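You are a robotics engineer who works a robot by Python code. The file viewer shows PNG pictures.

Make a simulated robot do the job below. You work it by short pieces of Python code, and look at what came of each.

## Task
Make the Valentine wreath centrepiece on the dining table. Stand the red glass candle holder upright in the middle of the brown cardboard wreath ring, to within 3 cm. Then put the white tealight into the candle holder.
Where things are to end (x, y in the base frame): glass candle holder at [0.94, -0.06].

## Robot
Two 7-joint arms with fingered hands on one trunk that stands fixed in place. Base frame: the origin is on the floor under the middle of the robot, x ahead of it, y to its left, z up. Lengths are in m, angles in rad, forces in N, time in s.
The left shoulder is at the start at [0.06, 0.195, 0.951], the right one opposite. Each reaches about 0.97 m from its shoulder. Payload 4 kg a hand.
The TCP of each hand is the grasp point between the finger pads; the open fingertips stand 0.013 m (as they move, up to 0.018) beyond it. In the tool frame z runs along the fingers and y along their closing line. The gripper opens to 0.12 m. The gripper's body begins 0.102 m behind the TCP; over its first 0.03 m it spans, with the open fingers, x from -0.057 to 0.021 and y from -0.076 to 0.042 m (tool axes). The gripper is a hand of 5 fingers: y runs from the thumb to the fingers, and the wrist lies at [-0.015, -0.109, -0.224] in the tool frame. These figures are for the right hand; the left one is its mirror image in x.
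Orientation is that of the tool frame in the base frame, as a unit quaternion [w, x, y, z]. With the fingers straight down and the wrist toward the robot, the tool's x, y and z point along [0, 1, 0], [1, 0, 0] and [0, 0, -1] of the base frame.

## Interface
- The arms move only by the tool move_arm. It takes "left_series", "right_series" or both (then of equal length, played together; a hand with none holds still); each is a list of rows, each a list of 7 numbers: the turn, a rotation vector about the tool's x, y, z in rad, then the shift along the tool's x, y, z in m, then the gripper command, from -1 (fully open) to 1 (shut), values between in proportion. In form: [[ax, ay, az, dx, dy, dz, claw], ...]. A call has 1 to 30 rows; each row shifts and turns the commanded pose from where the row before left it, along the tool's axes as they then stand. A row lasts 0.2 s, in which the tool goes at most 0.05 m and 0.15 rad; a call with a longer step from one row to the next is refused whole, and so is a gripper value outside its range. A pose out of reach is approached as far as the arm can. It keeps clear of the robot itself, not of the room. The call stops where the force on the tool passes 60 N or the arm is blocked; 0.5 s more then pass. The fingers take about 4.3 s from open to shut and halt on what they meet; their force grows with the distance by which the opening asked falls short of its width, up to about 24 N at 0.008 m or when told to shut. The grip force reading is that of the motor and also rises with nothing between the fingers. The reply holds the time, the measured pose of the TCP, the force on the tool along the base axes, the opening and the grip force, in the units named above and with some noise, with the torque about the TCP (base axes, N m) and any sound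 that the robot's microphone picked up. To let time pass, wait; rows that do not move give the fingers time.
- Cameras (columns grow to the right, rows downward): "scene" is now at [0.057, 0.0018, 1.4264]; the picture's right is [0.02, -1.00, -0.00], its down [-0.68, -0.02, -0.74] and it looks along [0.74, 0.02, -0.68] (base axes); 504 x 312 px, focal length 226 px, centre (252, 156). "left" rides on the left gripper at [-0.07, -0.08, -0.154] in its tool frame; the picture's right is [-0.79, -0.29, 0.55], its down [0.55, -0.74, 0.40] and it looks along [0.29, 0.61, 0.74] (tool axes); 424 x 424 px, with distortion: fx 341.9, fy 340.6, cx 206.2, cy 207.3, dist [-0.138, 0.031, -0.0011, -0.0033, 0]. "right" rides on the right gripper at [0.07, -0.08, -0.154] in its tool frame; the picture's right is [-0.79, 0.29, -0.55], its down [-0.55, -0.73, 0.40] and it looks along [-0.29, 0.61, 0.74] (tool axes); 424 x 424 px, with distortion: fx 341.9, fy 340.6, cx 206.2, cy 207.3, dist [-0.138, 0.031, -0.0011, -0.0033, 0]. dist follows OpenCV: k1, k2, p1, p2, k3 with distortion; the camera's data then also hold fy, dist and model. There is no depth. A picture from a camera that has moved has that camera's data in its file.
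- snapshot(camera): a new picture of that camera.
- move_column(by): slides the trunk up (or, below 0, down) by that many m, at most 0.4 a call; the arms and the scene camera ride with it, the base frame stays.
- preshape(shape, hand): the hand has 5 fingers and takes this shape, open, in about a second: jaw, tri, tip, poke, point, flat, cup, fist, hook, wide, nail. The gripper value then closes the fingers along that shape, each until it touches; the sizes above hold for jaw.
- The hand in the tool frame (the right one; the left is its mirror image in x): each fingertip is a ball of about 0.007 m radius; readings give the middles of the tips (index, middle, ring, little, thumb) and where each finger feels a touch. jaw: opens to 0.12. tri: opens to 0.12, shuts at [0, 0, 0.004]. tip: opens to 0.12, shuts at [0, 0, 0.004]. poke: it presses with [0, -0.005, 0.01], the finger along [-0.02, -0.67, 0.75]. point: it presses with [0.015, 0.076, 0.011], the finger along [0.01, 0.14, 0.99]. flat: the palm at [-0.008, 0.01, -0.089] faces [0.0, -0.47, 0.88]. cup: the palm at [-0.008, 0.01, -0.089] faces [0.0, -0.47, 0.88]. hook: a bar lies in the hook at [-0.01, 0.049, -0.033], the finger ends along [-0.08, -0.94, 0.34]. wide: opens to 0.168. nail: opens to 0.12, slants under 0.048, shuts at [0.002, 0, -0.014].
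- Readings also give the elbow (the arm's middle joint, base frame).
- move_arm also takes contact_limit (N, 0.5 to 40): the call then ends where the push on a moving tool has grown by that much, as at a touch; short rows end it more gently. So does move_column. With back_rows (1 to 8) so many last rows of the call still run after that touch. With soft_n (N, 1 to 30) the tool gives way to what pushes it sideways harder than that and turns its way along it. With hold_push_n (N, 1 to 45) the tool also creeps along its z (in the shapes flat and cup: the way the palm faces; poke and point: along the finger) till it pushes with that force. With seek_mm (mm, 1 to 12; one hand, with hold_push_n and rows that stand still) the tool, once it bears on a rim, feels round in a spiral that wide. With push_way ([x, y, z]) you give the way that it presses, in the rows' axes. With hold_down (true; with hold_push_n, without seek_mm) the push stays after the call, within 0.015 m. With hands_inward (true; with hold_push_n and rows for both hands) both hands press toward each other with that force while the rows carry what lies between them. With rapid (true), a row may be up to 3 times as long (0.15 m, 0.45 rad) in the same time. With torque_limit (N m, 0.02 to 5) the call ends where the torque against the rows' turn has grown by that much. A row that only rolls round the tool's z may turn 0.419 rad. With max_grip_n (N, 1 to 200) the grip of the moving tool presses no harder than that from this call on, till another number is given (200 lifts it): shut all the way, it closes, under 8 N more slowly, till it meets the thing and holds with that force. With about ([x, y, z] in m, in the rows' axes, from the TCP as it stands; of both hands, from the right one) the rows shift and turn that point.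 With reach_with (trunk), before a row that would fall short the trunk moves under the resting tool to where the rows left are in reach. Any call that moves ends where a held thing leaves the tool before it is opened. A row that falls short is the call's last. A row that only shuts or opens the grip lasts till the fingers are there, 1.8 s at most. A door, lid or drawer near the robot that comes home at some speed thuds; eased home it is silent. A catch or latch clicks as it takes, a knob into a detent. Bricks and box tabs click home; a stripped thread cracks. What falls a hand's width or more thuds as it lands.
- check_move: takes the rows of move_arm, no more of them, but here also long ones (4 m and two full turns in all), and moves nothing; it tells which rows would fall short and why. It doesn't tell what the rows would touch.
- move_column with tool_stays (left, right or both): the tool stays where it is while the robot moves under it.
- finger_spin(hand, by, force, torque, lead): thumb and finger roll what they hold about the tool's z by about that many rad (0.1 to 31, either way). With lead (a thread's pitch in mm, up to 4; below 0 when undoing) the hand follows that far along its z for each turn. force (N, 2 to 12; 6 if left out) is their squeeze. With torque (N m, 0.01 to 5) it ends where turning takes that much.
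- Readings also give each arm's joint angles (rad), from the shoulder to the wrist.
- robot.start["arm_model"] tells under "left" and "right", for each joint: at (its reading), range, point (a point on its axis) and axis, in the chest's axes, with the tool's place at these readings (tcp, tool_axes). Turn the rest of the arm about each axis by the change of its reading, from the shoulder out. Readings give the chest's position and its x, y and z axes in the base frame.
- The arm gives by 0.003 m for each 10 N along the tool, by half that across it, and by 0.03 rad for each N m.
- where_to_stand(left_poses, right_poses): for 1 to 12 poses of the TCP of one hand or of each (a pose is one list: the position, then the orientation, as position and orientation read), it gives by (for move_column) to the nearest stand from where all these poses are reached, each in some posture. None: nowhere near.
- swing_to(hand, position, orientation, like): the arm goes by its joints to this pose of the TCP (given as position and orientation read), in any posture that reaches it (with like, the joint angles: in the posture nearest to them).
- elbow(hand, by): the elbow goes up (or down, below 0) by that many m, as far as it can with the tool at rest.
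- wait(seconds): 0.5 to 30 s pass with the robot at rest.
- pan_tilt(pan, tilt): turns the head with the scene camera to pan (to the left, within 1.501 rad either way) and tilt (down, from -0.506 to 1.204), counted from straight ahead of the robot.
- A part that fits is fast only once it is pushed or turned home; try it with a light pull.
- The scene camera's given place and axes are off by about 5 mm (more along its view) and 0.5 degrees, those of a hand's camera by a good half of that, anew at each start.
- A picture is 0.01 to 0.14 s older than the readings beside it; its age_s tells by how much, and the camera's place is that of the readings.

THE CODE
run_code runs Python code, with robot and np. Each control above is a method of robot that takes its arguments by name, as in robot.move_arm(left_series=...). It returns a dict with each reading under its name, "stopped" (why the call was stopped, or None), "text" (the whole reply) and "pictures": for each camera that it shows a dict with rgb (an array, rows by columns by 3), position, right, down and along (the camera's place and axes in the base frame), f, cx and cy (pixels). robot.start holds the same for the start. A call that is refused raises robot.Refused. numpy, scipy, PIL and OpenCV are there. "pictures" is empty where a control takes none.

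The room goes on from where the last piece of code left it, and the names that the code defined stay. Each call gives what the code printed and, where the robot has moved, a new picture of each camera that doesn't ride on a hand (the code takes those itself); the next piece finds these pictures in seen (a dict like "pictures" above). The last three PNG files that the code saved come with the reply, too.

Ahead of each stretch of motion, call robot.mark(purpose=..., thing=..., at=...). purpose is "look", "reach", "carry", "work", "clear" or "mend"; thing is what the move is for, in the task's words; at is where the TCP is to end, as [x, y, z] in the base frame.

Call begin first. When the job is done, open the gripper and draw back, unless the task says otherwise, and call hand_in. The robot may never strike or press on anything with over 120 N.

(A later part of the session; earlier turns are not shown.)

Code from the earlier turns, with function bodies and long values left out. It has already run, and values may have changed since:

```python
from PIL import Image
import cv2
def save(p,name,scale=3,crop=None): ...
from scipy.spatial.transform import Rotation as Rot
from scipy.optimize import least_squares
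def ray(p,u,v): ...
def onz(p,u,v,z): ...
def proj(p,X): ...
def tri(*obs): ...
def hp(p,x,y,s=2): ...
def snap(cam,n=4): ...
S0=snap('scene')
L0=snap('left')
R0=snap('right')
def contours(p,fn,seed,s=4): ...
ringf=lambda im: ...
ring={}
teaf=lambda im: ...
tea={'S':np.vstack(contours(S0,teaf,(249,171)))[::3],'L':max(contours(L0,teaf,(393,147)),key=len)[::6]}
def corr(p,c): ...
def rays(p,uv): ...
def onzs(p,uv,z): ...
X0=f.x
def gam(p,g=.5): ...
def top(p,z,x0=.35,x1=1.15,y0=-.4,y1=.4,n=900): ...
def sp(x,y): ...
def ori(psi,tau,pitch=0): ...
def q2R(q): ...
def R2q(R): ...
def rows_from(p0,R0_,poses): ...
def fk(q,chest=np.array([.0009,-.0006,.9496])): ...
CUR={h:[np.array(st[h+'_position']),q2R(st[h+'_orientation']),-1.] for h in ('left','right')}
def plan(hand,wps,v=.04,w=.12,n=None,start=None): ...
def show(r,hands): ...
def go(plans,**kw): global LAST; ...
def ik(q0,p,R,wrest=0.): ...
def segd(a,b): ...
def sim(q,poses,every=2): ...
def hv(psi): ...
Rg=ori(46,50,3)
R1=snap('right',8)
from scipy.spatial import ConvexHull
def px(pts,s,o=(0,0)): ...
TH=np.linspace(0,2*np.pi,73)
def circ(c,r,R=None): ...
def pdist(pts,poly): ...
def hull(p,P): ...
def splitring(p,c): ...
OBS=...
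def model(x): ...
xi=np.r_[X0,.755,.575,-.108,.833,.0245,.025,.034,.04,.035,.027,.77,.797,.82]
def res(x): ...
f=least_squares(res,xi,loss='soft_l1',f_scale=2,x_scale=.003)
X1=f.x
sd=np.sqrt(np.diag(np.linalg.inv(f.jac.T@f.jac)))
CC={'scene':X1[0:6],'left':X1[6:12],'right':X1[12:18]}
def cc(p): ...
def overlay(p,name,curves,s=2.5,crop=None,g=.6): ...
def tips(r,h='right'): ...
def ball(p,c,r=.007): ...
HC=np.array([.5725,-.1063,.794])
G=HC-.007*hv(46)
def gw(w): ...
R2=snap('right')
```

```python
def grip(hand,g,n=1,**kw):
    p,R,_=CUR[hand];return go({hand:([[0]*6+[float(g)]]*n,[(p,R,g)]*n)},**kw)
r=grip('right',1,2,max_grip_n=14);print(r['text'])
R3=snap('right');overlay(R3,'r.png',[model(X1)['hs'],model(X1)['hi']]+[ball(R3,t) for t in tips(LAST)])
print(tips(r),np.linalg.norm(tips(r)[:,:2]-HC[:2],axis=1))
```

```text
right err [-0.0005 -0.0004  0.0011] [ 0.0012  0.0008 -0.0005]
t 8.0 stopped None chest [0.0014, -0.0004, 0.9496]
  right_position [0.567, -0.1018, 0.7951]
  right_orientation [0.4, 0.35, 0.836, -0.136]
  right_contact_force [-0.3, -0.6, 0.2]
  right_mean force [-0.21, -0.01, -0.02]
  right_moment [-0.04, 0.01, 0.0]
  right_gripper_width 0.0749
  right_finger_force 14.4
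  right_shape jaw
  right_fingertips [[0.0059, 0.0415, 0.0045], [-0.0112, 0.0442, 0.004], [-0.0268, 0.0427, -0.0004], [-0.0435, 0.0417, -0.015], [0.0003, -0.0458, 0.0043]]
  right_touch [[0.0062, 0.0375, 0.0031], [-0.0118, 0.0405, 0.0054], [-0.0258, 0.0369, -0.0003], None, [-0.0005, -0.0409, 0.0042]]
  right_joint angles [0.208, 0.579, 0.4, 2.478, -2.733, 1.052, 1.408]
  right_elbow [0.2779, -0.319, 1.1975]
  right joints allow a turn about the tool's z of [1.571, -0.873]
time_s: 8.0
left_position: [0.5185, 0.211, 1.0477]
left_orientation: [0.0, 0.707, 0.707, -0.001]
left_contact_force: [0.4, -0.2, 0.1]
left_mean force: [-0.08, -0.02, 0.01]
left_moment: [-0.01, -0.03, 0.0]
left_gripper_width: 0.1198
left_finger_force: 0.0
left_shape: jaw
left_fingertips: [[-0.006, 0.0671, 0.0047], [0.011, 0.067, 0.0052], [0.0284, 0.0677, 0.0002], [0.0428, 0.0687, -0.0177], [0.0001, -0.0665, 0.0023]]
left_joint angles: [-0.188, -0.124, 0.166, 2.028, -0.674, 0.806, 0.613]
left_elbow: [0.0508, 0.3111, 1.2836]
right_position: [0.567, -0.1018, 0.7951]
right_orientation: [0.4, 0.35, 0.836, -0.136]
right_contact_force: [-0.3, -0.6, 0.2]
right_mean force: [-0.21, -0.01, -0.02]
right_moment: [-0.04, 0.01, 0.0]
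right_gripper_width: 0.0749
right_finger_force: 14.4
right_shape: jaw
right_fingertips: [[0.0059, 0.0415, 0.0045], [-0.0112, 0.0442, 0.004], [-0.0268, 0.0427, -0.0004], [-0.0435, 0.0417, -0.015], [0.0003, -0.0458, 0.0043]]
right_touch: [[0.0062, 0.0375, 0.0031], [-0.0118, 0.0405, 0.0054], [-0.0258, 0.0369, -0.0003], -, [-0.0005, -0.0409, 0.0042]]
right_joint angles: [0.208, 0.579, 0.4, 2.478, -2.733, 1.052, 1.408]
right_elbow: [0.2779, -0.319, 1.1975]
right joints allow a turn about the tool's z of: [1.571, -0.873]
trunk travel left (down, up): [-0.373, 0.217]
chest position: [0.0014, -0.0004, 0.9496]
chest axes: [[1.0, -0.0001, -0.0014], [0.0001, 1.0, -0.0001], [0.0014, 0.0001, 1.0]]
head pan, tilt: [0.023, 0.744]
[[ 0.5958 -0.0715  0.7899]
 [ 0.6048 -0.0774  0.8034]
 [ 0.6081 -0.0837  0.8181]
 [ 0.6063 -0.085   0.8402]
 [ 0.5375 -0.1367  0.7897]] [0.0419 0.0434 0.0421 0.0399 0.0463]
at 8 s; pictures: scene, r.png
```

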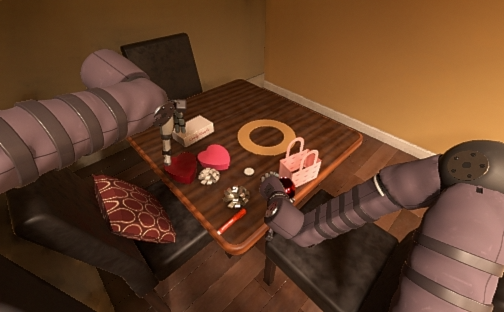

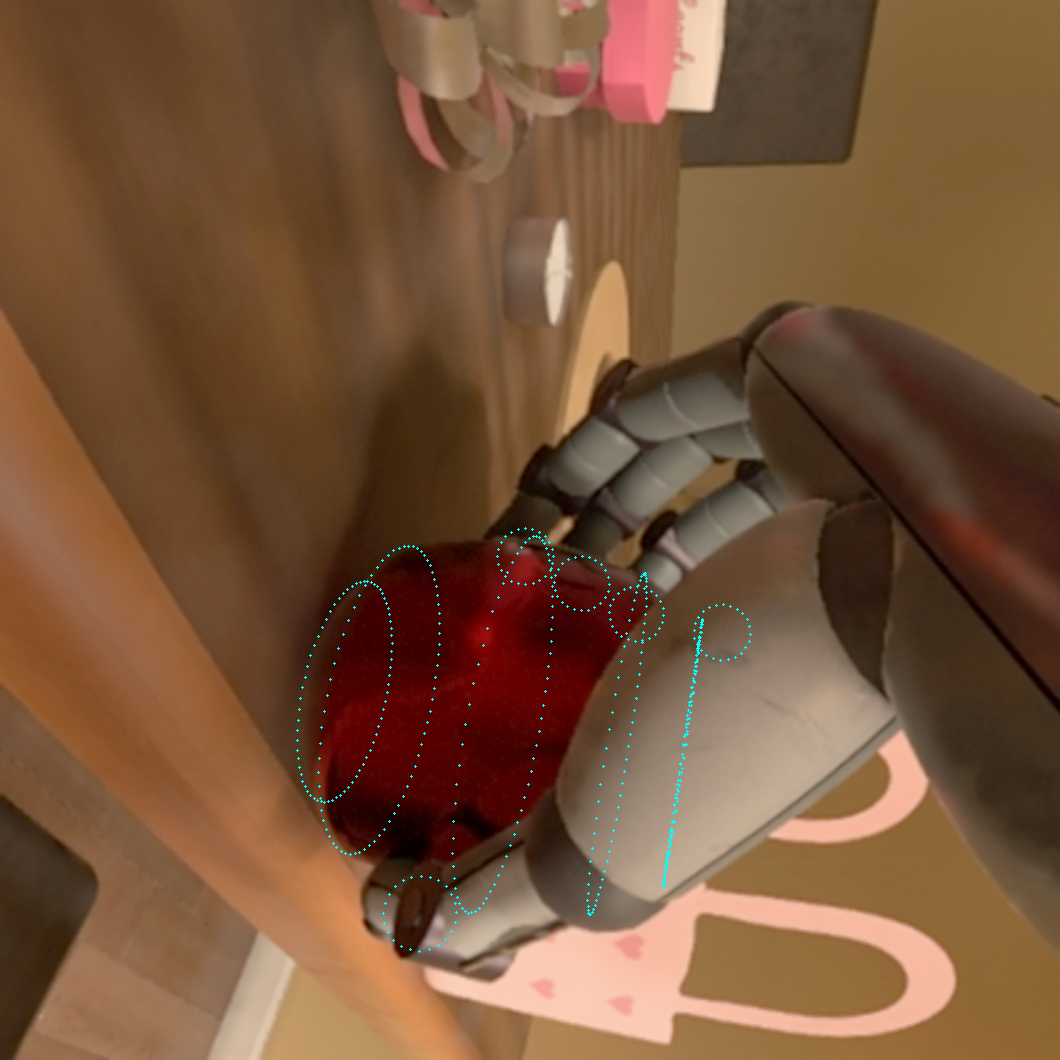

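```python
Rp=ori(48,50,3);HT=np.array([.938,-.058,.794]);GP=HT-.007*hv(48)
pa=plan('right',[(G+[-.006,.015,.03],Rg,1)],v=.018)
pb=plan('right',[([.605,-.025,.872],Rg,1),([.76,0.0,.88],Rp,1),(GP+[-.035,.012,.066],Rp,1),(GP+[0,0,.016],Rp,1)],start=pa[1][-1],v=.036)
print(len(pa[0]),len(pb[0]),robot.check_move(right_series=pa[0]+pb[0]+rows_from(*pb[1][-1][:2],[(GP-[0,0,.006],Rp,1)]))['text'])
sim(np.array(LAST['right_joint angles']),pa[1]+pb[1]+[(GP,Rp,1)],3)
robot.mark(purpose='carry',thing='red glass candle holder',at=GP.tolist())
r=go({'right':pa})
R4=snap('right');d=np.array(r['right_position'])-[0.567, -0.1018, 0.7951];overlay(R4,'r.png',[model(X1)['hs']+d])
```

```text
4 15 every row is in reach
right fingertips at the last pose, as now bent (base frame): [[0.96, -0.021, 0.784], [0.969, -0.026, 0.798], [0.973, -0.033, 0.813], [0.971, -0.034, 0.835], [0.904, -0.089, 0.785]]
[ 0.5665 -0.0989  0.799 ] q [ 0.2   0.57  0.41  2.47 -2.71  1.05  1.4 ] elb [ 0.28 -0.32  1.2 ] fore 0.269 hand 0.073 cam 0.235 camz 0.840
[ 0.5615 -0.0864  0.824 ] q [ 0.17  0.52  0.46  2.49 -2.61  1.02  1.37] elb [ 0.26 -0.31  1.22] fore 0.287 hand 0.072 cam 0.245 camz 0.865
[ 0.5932 -0.0328  0.8673] q [ 0.03  0.54  0.51  2.33 -2.37  0.99  1.22] elb [ 0.27 -0.28  1.22] fore 0.303 hand 0.099 cam 0.255 camz 0.908
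[ 0.6832 -0.006   0.8783] q [-0.03  0.69  0.46  2.02 -2.32  0.88  1.06] elb [ 0.31 -0.26  1.19] fore 0.263 hand 0.096 cam 0.220 camz 0.919
[ 0.793  -0.0041  0.8789] q [-0.07  0.88  0.39  1.62 -2.24  0.71  0.85] elb [ 0.35 -0.23  1.15] fore 0.213 hand 0.135 cam 0.169 camz 0.920
[ 0.8924 -0.0394  0.8619] q [-0.09  1.08  0.3   1.19 -2.07  0.51  0.59] elb [ 0.39 -0.2   1.09] fore 0.145 hand 0.132 cam 0.126 camz 0.903
[ 0.9328 -0.0533  0.81  ] q [-0.1   1.27  0.24  0.93 -1.99  0.41  0.5 ] elb [ 0.4  -0.18  1.03] fore 0.096 hand 0.115 cam 0.121 camz 0.851
[ 0.9328 -0.0533  0.794 ] q [-0.09  1.29  0.23  0.92 -2.05  0.4   0.55] elb [ 0.41 -0.18  1.02] fore 0.088 hand 0.110 cam 0.122 camz 0.835
right err [-0.0009 -0.0008  0.0011] [ 0.0012  0.0008 -0.0005]
t 9.3 stopped None chest [0.0013, -0.0001, 0.9505]
  right_position [0.5606, -0.0872, 0.8251]
  right_orientation [0.4, 0.35, 0.836, -0.136]
  right_contact_force [0.7, 0.6, -1.2]
  right_moment [0.01, 0.01, -0.01]
  right_gripper_width 0.0741
  right_finger_force 13.5
  right_shape jaw
  right_fingertips [[0.0059, 0.0415, 0.0045], [-0.0112, 0.0442, 0.004], [-0.0268, 0.0427, -0.0004], [-0.0434, 0.0406, -0.0155], [0.0001, -0.046, 0.0049]]
  right_touch [[0.0051, 0.0376, 0.0041], [-0.0106, 0.0401, 0.0054], [-0.0257, 0.0376, -0.0002], None, [-0.0005, -0.0407, 0.0044]]
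  right_joint angles [0.164, 0.508, 0.449, 2.492, -2.618, 1.019, 1.375]
  right_elbow [0.2595, -0.3112, 1.2165]
  right joints allow a turn about the tool's z of [1.571, -4.189]
at 9 s; pictures: scene, r.png
```

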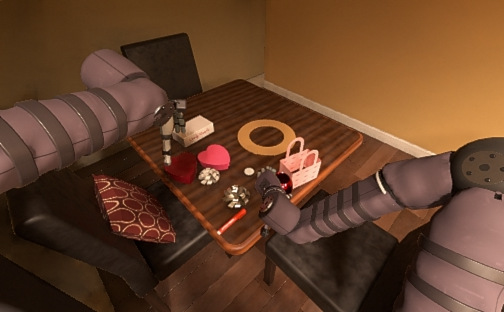

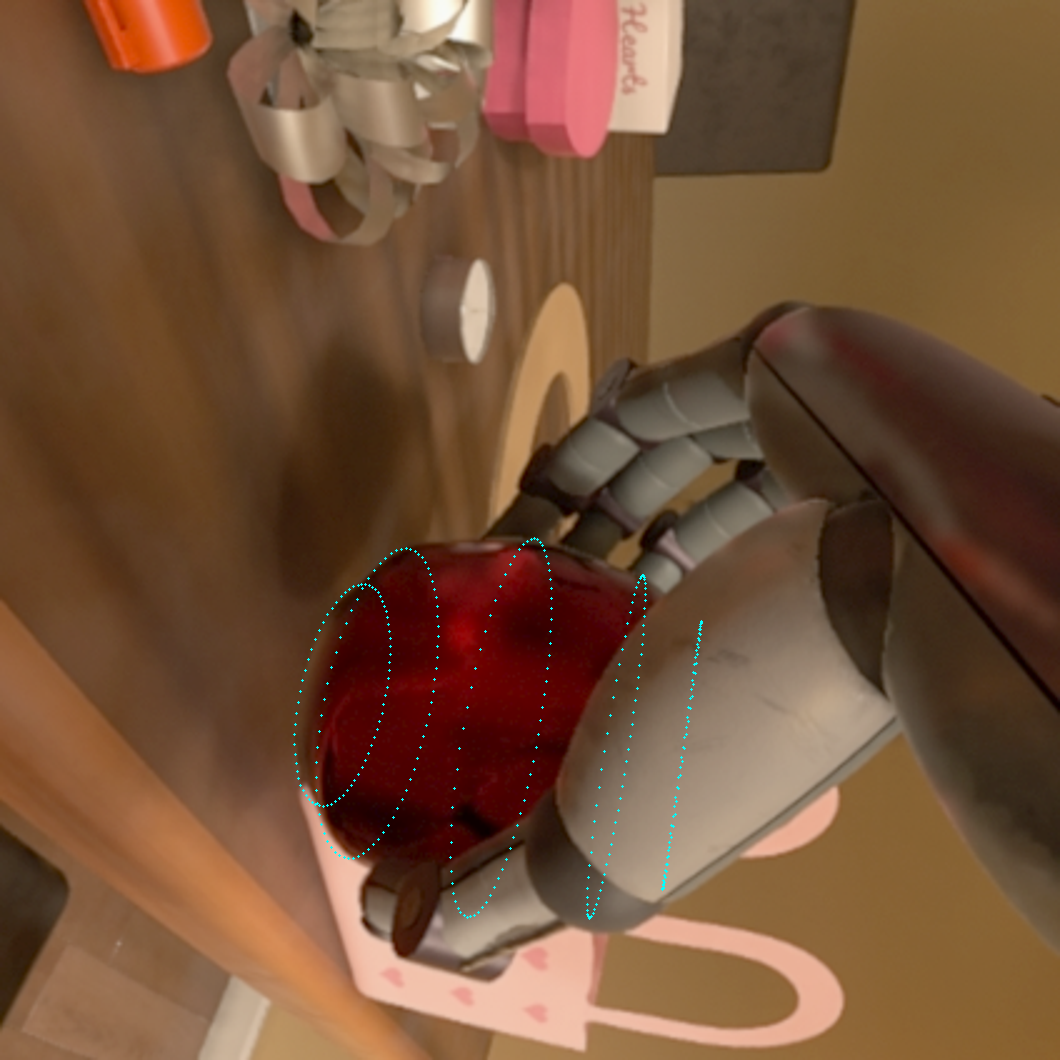

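```python
r=go({'right':pb})
R5=snap('right');L5=snap('left');S5=snap('scene')
inhand=q2R([0.4, 0.35, 0.836, -0.136]).inv().apply(model(X1)['hs']-[0.567, -0.1018, 0.7951])
now=q2R(r['right_orientation']).apply(inhand)+r['right_position'];m=model(X1)
overlay(R5,'r.png',[now,m['ri'],m['ro']]);overlay(L5,'l.png',[now[::3],m['ri'],m['ro']],4,(220,0,424,200));save(S5,'s.png',5,(170,90,370,250))
```

```text
right err [0.0003 0.     0.0012] [ 0.0063 -0.0025  0.0011]
t 13.0 stopped None chest [0.003, 0.0006, 0.9512]
  right_position [0.9331, -0.0533, 0.8112]
  right_orientation [0.403, 0.336, 0.842, -0.126]
  right_contact_force [0.0, -0.2, -2.6]
  right_moment [0.03, 0.05, -0.01]
  right_gripper_width 0.0741
  right_finger_force 14.5
  right_shape jaw
  right_fingertips [[0.0059, 0.0415, 0.0045], [-0.0112, 0.0442, 0.004], [-0.027, 0.0416, 0.0001], [-0.0434, 0.0406, -0.0155], [0.0004, -0.0456, 0.0037]]
  right_touch [[0.0053, 0.0378, 0.004], [-0.0112, 0.0397, 0.0043], [-0.0256, 0.0367, 0.0001], None, [0.0006, -0.0404, 0.0036]]
  right_joint angles [-0.077, 1.26, 0.284, 0.953, -2.046, 0.424, 0.515]
  right_elbow [0.4037, -0.186, 1.0322]
  right joints allow a turn about the tool's z of [1.222, 0.0]
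at 13 s; pictures: scene, r.png, l.png, s.png
```

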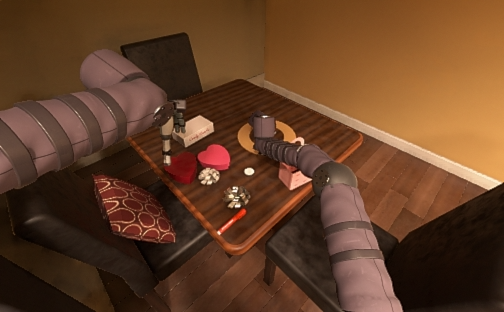

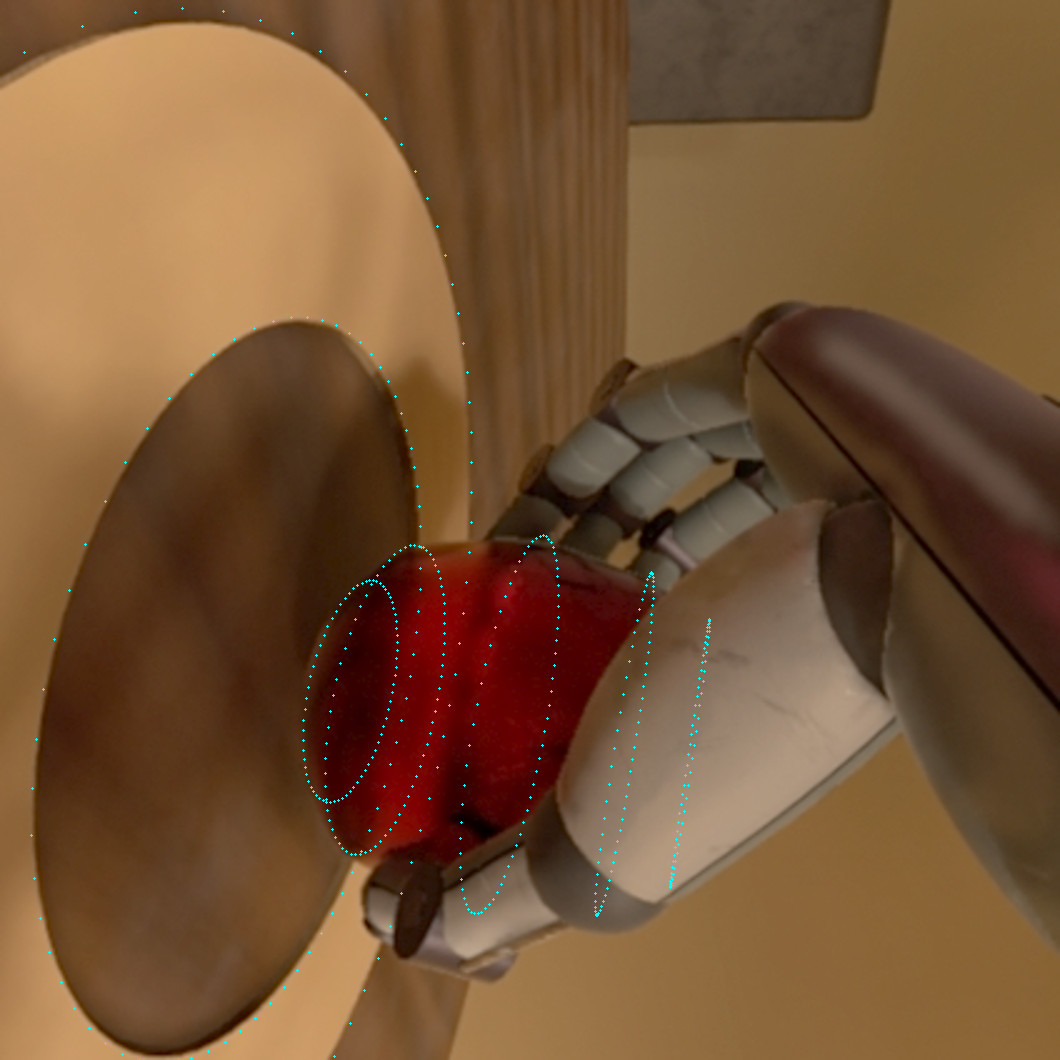

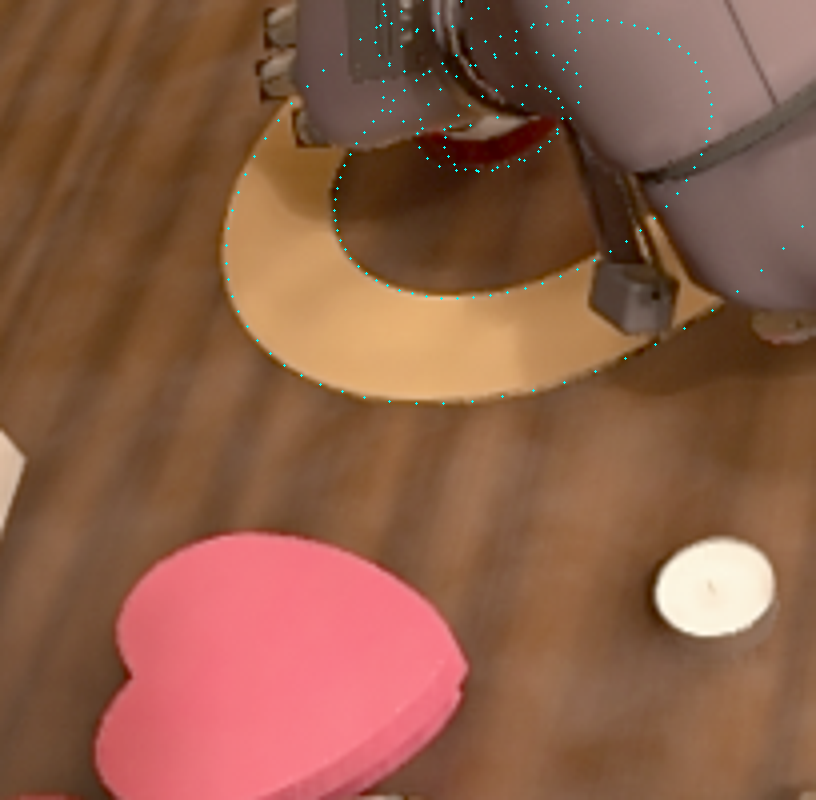

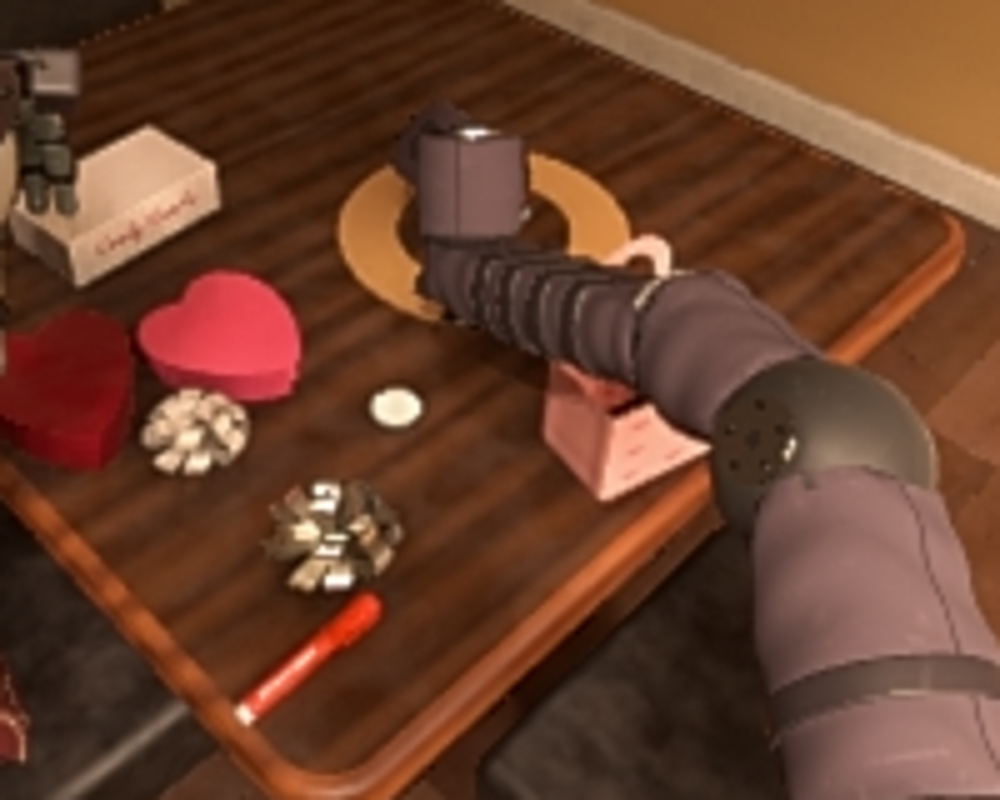

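```python
def line(hand,ds,g=None):
    p,R,g0=CUR[hand];g=g0 if g is None else g
    poses=[(p+d,R,g) for d in np.cumsum(np.array(ds,float),0)];return rows_from(p,R,poses),poses
r=go({'right':line('right',[[0,0,-d] for d in (.005,.005,.003,.002,.0015,.0015,.0015,.0015)])},contact_limit=3)
R6=snap('right');overlay(R6,'r.png',[q2R(r['right_orientation']).apply(inhand)+r['right_position'],m['ri']])
```

```text
right err [-0.0008  0.002   0.0061] [ 0.0038 -0.0015  0.0019]
t 15.2 stopped stopped in row 8 (right hand): the force on the tool changed by as much as was asked; the commanded pose now lies on the row's line, as far along as the tool got chest [0.0027, 0.0006, 0.9512]
  right_position [0.932, -0.0513, 0.7951]
  right_orientation [0.403, 0.335, 0.842, -0.127]
  right_contact_force [-0.2, -1.3, 1.1]
  right_moment [-0.02, 0.0, -0.03]
  right_gripper_width 0.0736
  right_finger_force 13.7
  right_shape jaw
  right_fingertips [[0.0059, 0.0415, 0.0045], [-0.0106, 0.0451, 0.0049], [-0.0268, 0.0434, 0.0003], [-0.0434, 0.0406, -0.0155], [0.0004, -0.0456, 0.0037]]
  right_touch [[0.0048, 0.0381, 0.0038], [-0.0104, 0.0393, 0.0042], [-0.0257, 0.0378, -0.0003], None, [-0.0005, -0.0411, 0.0039]]
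  right_joint angles [-0.068, 1.288, 0.279, 0.941, -2.098, 0.419, 0.562]
  right_elbow [0.4033, -0.1814, 1.024]
  right joints allow a turn about the tool's z of [1.222, 0.0]
  stopped in row 8 (right hand) the force on the tool changed by as much as was asked; the commanded pose now lies on the row's line, as far along as the tool got
at 15 s; pictures: scene, r.png
```

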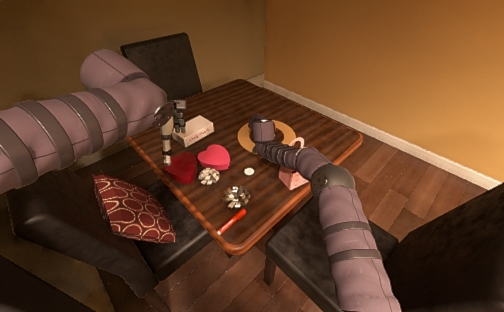

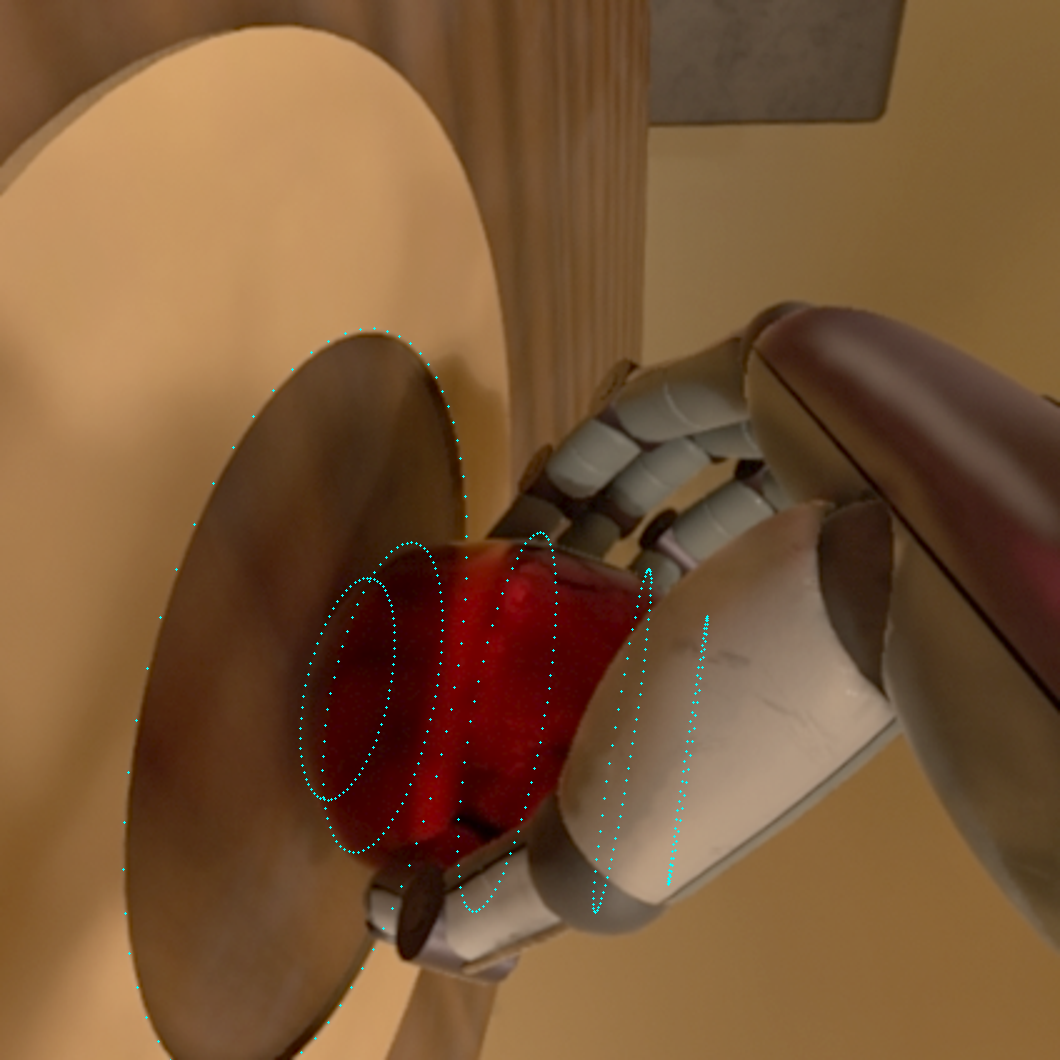

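```python
P0=CUR['right'][0].copy();Rc_=CUR['right'][1]
back=P0-.075*hv(48)+[-.005,0,.075]
robot.mark(purpose='clear',thing='red glass candle holder',at=back.tolist())
r=grip('right',gw(.11))
if r['right_gripper_width']>.1:
    r=go({'right':plan('right',[(back,Rp,gw(.11))],v=.03)})
R7=snap('right',8);L7=snap('left');S7=snap('scene')
HS=q2R([0.403, 0.335, 0.842, -0.127]).apply(inhand)+[0.932, -0.0513, 0.7951]
overlay(R7,'r.png',[HS,m['ri']]);save(S7,'s.png',5,(170,90,370,250));print(HS[-73:-1].mean(0))
```

```text
right err [ 0.0002 -0.0004 -0.0001] [0. 0. 0.]
t 16.9 stopped None chest [0.0028, 0.0006, 0.9512]
  right_position [0.9322, -0.0517, 0.795]
  right_orientation [0.403, 0.335, 0.842, -0.127]
  right_contact_force [0.7, -0.4, 0.2]
  right_mean force [-0.11, -0.21, 0.33]
  right_moment [0.03, 0.03, 0.01]
  right_gripper_width 0.1087
  right_finger_force 0.0
  right_shape jaw
  right_fingertips [[0.0063, 0.0614, 0.0058], [-0.011, 0.0622, 0.0047], [-0.0269, 0.0621, 0.0006], [-0.0433, 0.0639, -0.0151], [0.0002, -0.0632, 0.0032]]
  right_joint angles [-0.068, 1.288, 0.279, 0.941, -2.096, 0.417, 0.56]
  right_elbow [0.4076, -0.1858, 1.0229]
  right joints allow a turn about the tool's z of [1.222, 0.0]
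right err [ 0.0008 -0.0006 -0.0001] [-0.006   0.0031  0.002 ]
t 18.7 stopped None chest [0.0027, 0.0007, 0.9512]
  right_position [0.8721, -0.0017, 0.87]
  right_orientation [0.403, 0.333, 0.843, -0.132]
  right_contact_force [0.2, -0.1, -0.4]
  right_moment [-0.02, -0.01, 0.01]
  right_gripper_width 0.1087
  right_finger_force 0.0
  right_shape jaw
  right_fingertips [[0.0063, 0.0614, 0.0058], [-0.011, 0.0622, 0.0047], [-0.0269, 0.0621, 0.0006], [-0.0427, 0.0646, -0.0157], [0.0002, -0.0632, 0.0032]]
  right_joint angles [-0.14, 1.063, 0.321, 1.253, -2.073, 0.581, 0.627]
  right_elbow [0.3799, -0.1895, 1.1013]
  right joints allow a turn about the tool's z of [1.571, -0.175]
[ 0.9374 -0.0555  0.8346]
at 19 s; pictures: scene, r.png, s.png
```

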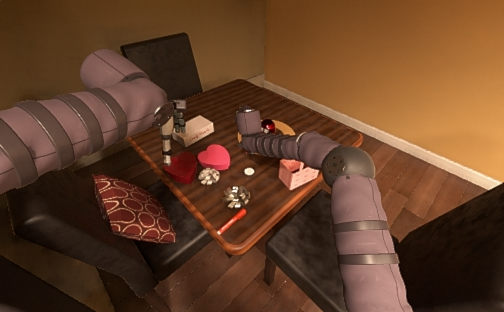

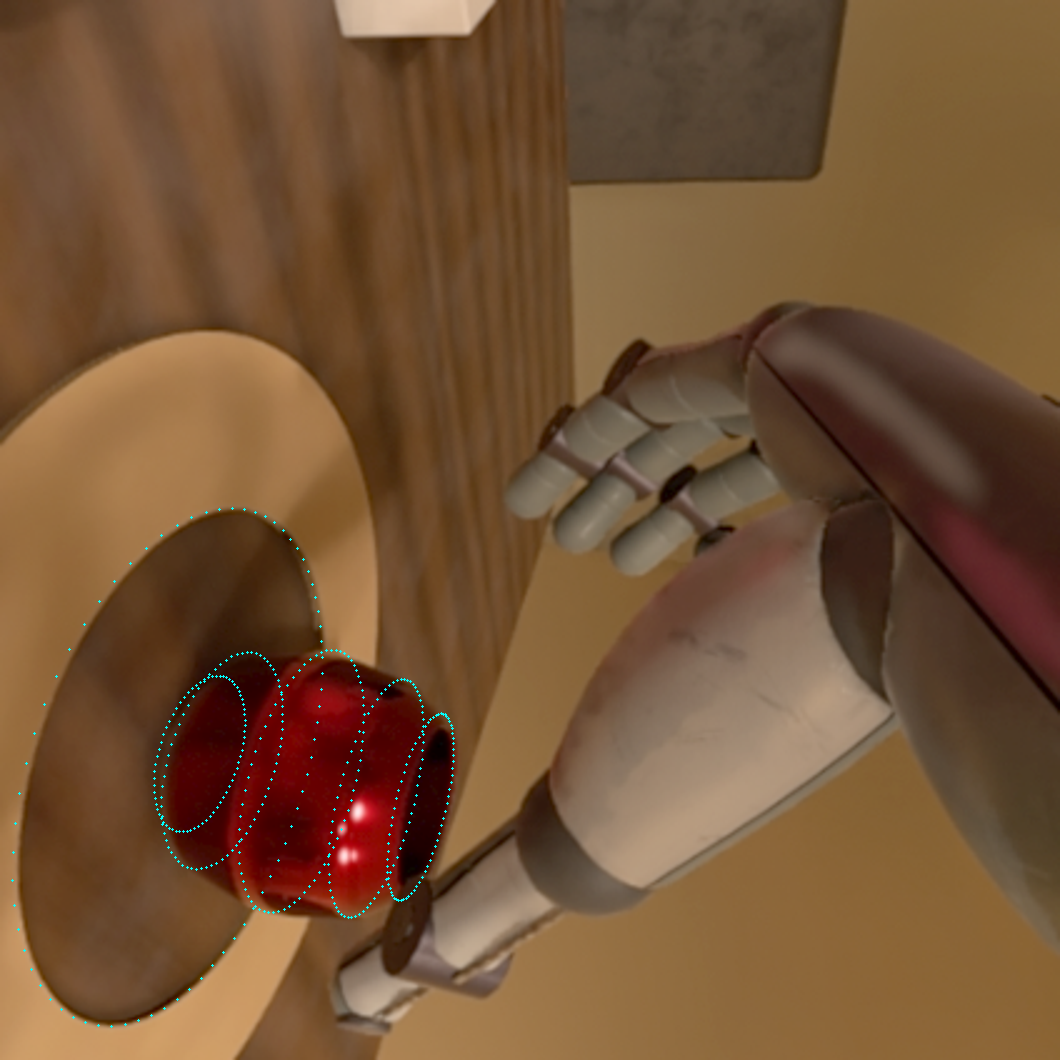

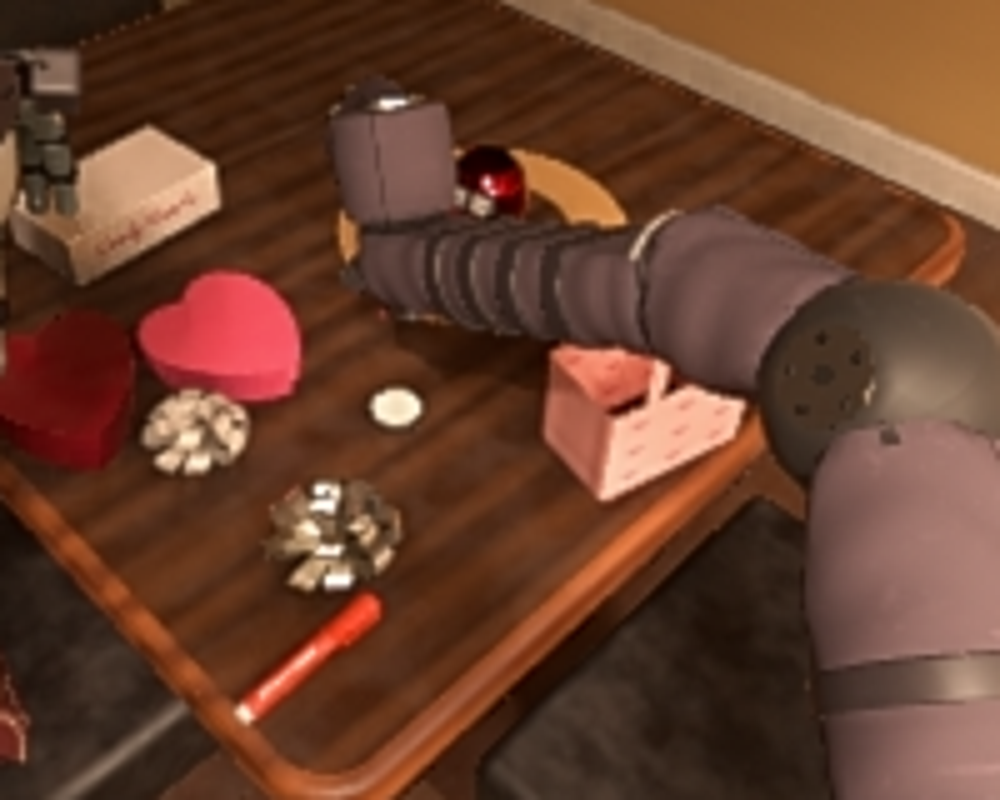

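```python
T=np.array([.6856,.0198,.7655])
robot.mark(purpose='reach',thing='white tealight',at=T.tolist())
r=robot.preshape(shape='tip',hand='right');LAST=r;show(r,['right']);CUR['right'][2]=-1.
R8=snap('right',8);overlay(R8,'r.png',[ball(R8,t) for t in tips(r)])
print('bow',tri(sp(522,570),(cc(R1),205/2.5,90/2.5)))
for p,uv in ((R2,(605,50)),(R4,(490,60)),(R2,(480,183)),(R4,(350,245)),(R1,(205,277))):
    o,d=ray(cc(p),uv[0]/2.5,uv[1]/2.5);t=((np.array([.555,.062])-o[:2])@d[:2])/(d[:2]@d[:2]);print(o+t*d)
for psi in (62,70,78):
    Rt=ori(psi,45,3);print(psi,'cam',T+Rt.apply([.07,-.08,-.154]))
    p1=plan('right',[(T+[0.02,0,.07],Rt,0),(T,Rt,0)]);sim(np.array(r['right_joint angles']),p1[1],4)
    print(robot.check_move(right_series=p1[0]+rows_from(T,Rt,[(T+[0,0,.1],Rt,0),([.9374,-.056,.87],ori(56,45,3),0),([.9374,-.056,.835],ori(56,45,3),0)]))['text'])
print(np.linalg.norm(np.array([.9374,-.056,.86])+ori(56,45,3).apply([-.015,-.109,-.224])-[.06,-.195,.95]))
```

```text
t 19.6 stopped None chest [0.0027, 0.0007, 0.9512]
  right_position [0.8719, -0.0017, 0.8701]
  right_orientation [0.403, 0.332, 0.843, -0.131]
  right_contact_force [-1.0, 1.2, 0.5]
  right_moment [-0.02, -0.02, 0.02]
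  right_gripper_width 0.1115
  right_finger_force 0.0
  right_shape tip
  right_fingertips [[0.0006, 0.0673, 0.0042], [-0.0093, -0.0058, -0.0524], [-0.024, -0.0109, -0.0585], [-0.0377, -0.0117, -0.0676], [-0.0004, -0.0671, 0.0004]]
  right_joint angles [-0.138, 1.063, 0.321, 1.253, -2.075, 0.581, 0.627]
  right_elbow [0.378, -0.1902, 1.1003]
bow (array([0.5671, 0.0623, 0.7704]), [np.float64(0.001937404791771315), np.float64(0.0019374047917712896)])
[0.5656 0.0406 0.8017]
[0.5595 0.0526 0.8073]
[0.5712 0.0125 0.7761]
[0.5671 0.0124 0.7761]
[0.5645 0.013  0.7774]
62 cam [0.5068 0.0209 0.8206]
[0.8547 0.0013 0.8699] q [-0.13  1.02  0.33  1.33 -2.12  0.59  0.69] elb [ 0.38 -0.2   1.11] fore 0.185 hand 0.154 cam 0.157 camz 0.912
[0.7219 0.0189 0.8463] q [ 0.07  0.8   0.49  1.88 -2.46  0.61  0.98] elb [ 0.34 -0.27  1.16] fore 0.211 hand 0.115 cam 0.184 camz 0.899
[0.6856 0.0198 0.7655] q [ 0.21  0.94  0.54  1.98 -2.73  0.72  1.08] elb [ 0.36 -0.3   1.11] fore 0.183 hand 0.119 cam 0.189 camz 0.821
every row is in reach
right fingertips at the last pose, as now bent (base frame): [[0.978, -0.004, 0.835], [0.904, -0.047, 0.88], [0.905, -0.052, 0.896], [0.908, -0.055, 0.912], [0.901, -0.113, 0.831]]
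70 cam [ 0.5084 -0.004   0.8206]
[0.8547 0.0013 0.8699] q [-0.12  1.02  0.33  1.34 -2.13  0.58  0.68] elb [ 0.38 -0.2   1.11] fore 0.184 hand 0.153 cam 0.156 camz 0.912
[0.7219 0.0189 0.8463] q [ 0.16  0.8   0.55  1.88 -2.54  0.51  0.92] elb [ 0.33 -0.29  1.15] fore 0.195 hand 0.111 cam 0.167 camz 0.899
[0.6856 0.0198 0.7655] q [ 0.35  0.97  0.65  1.98 -2.81  0.6   0.95] elb [ 0.36 -0.33  1.08] fore 0.163 hand 0.111 cam 0.168 camz 0.821
every row is in reach
right fingertips at the last pose, as now bent (base frame): [[0.978, -0.004, 0.834], [0.904, -0.047, 0.879], [0.905, -0.052, 0.896], [0.908, -0.055, 0.912], [0.901, -0.113, 0.831]]
78 cam [ 0.5134 -0.0285  0.8206]
[0.8549 0.0012 0.8699] q [-0.12  1.02  0.33  1.34 -2.13  0.57  0.68] elb [ 0.38 -0.2   1.11] fore 0.183 hand 0.152 cam 0.154 camz 0.912
[0.7234 0.0188 0.847 ] q [ 0.24  0.81  0.61  1.87 -2.59  0.4   0.84] elb [ 0.33 -0.31  1.14] fore 0.178 hand 0.107 cam 0.150 camz 0.900
[0.6856 0.0198 0.7655] q [ 0.46  1.02  0.74  1.97 -2.82  0.48  0.77] elb [ 0.35 -0.36  1.06] fore 0.143 hand 0.101 cam 0.146 camz 0.821
every row is in reach
right fingertips at the last pose, as now bent (base frame): [[0.978, -0.004, 0.834], [0.904, -0.047, 0.879], [0.905, -0.052, 0.896], [0.908, -0.055, 0.912], [0.901, -0.113, 0.83]]
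0.703947890128212
at 25 s; pictures: scene, r.png
```

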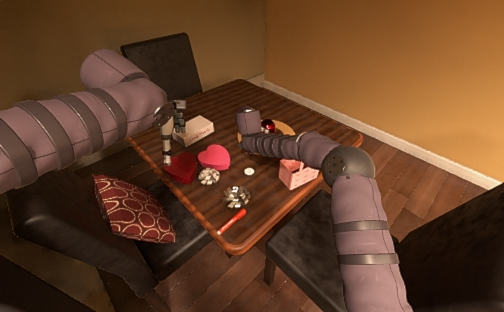

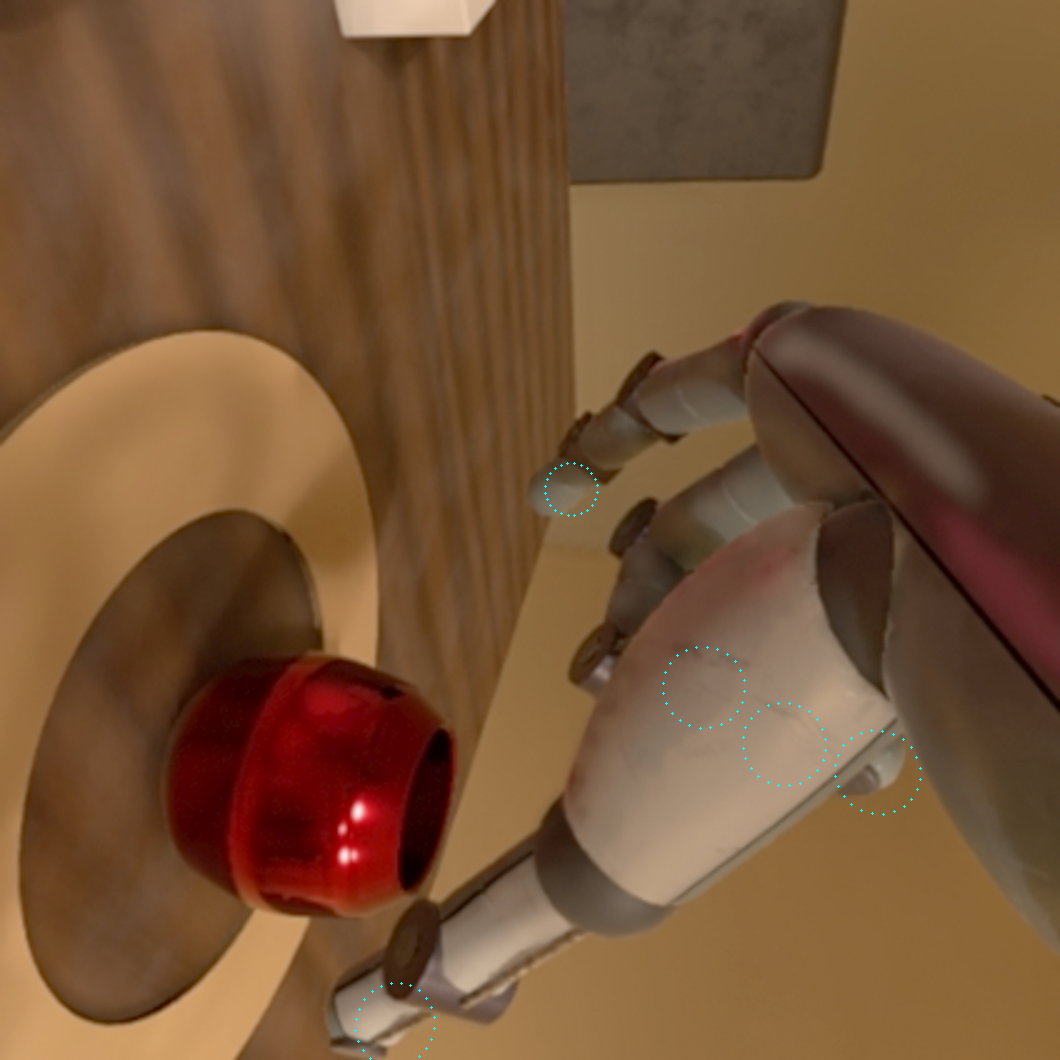

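```python
Rt=ori(70,48,.5)
TG=np.array([.6856,.0198,.770])-Rt.apply([0,0,.004])
pl=plan('right',[(TG+[.07,-.005,.08],ori(64,48.5,1),-.3),(TG+[0,0,.03],Rt,0.)],v=.028)
print(len(pl[0]),robot.check_move(right_series=pl[0])['text'])
robot.mark(purpose='reach',thing='white tealight',at=TG.tolist())
r=go({'right':pl})
R9=snap('right',8);L9=snap('left',6)
rr=robot.snapshot(camera='scene');print([k for k in rr])
overlay(R9,'r.png',[m['tt'][::3],m['tb'][::3]]+[ball(R9,t) for t in tips(r)[[0,4]]]);overlay(L9,'l.png',[m['tt'][::3]]+[ball(L9,t) for t in tips(r)[[0,4]]],7,(304,80,424,220))
```

```text
10 every row is in reach
right fingertips at the last pose, as now bent (base frame): [[0.71, 0.081, 0.799], [0.646, 0.024, 0.846], [0.648, 0.02, 0.863], [0.651, 0.019, 0.879], [0.661, -0.044, 0.801]]
right err [ 0.0005 -0.0015 -0.001 ] [-0.0011 -0.0015  0.0004]
t 30.4 stopped None chest [0.0029, 0.0003, 0.9511]
  right_position [0.6833, 0.0193, 0.8017]
  right_orientation [0.402, 0.16, 0.899, -0.067]
  right_contact_force [0.2, -0.2, 0.6]
  right_moment [-0.01, 0.03, 0.0]
  right_gripper_width 0.0585
  right_finger_force 0.0
  right_shape tip
  right_fingertips [[0.0007, 0.0347, 0.0052], [-0.0079, -0.007, -0.0554], [-0.0228, -0.0102, -0.0652], [-0.0373, -0.0101, -0.0728], [-0.0006, -0.0378, 0.0046]]
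  right_joint angles [0.229, 0.834, 0.552, 2.014, -2.758, 0.588, 0.998]
  right_elbow [0.3412, -0.3062, 1.1368]
  right joints allow a turn about the tool's z of [0.175, -0.524]
['stopped', 'text', 'taken', 'pictures']
at 30 s; pictures: scene, r.png, l.png
```

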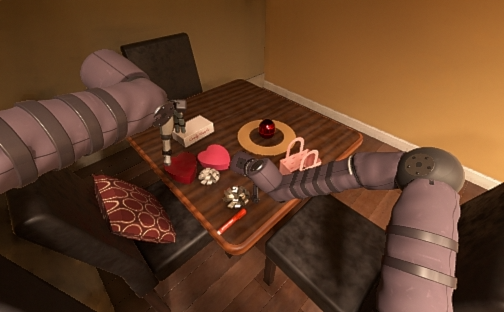

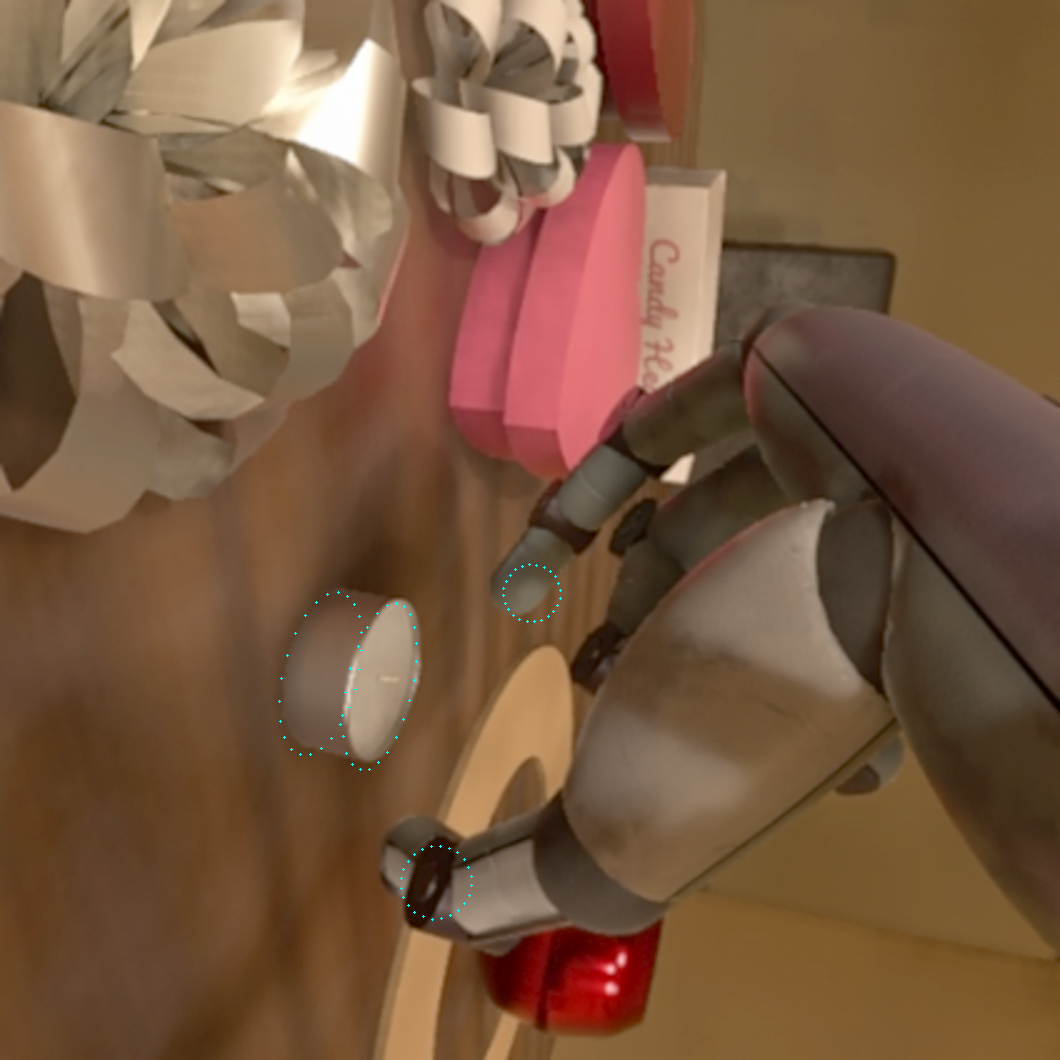

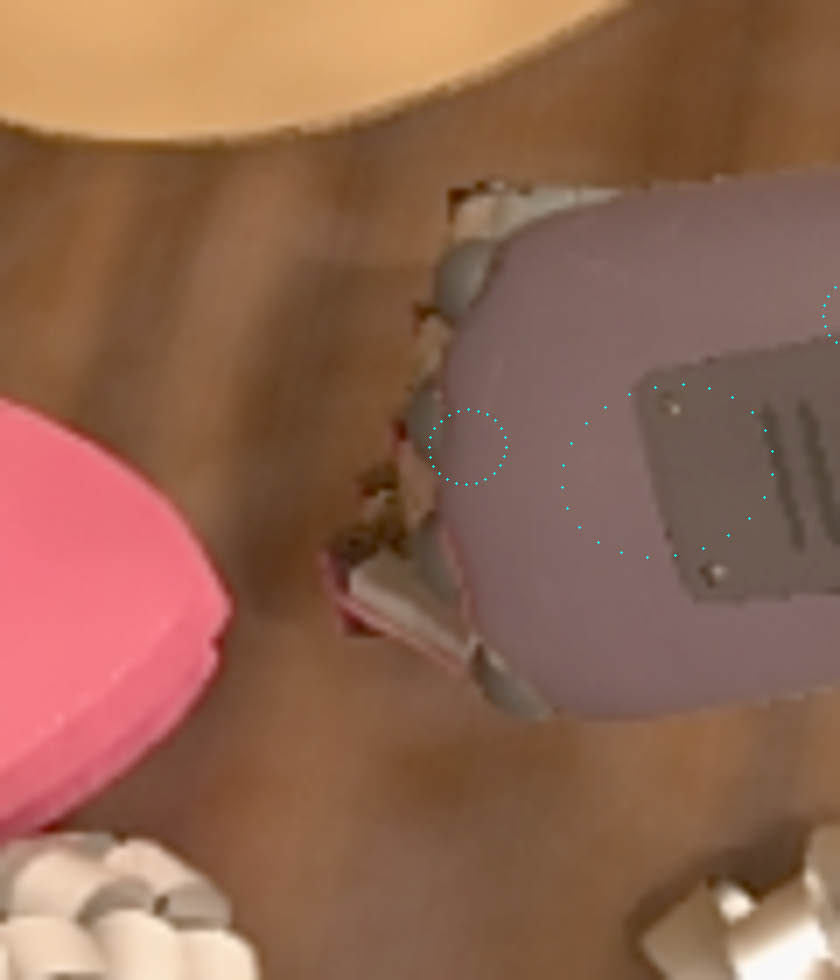

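```python
save(gam(R9,.55),'r.png',7,(100,210,240,380))
a=Image.fromarray(gam(R2,.7)['rgb']).crop((190,78,240,138)).resize((600,720),Image.BICUBIC);b=Image.fromarray(gam(R4,.7)['rgb']).crop((160,95,210,155)).resize((600,720),Image.BICUBIC)
Image.fromarray(np.hstack([a,b])).save('l.png')
save(gam(R8,.5),'s.png',8,(55,250,195,380))
```

```text
at 30 s; pictures: r.png, l.png, s.png
```

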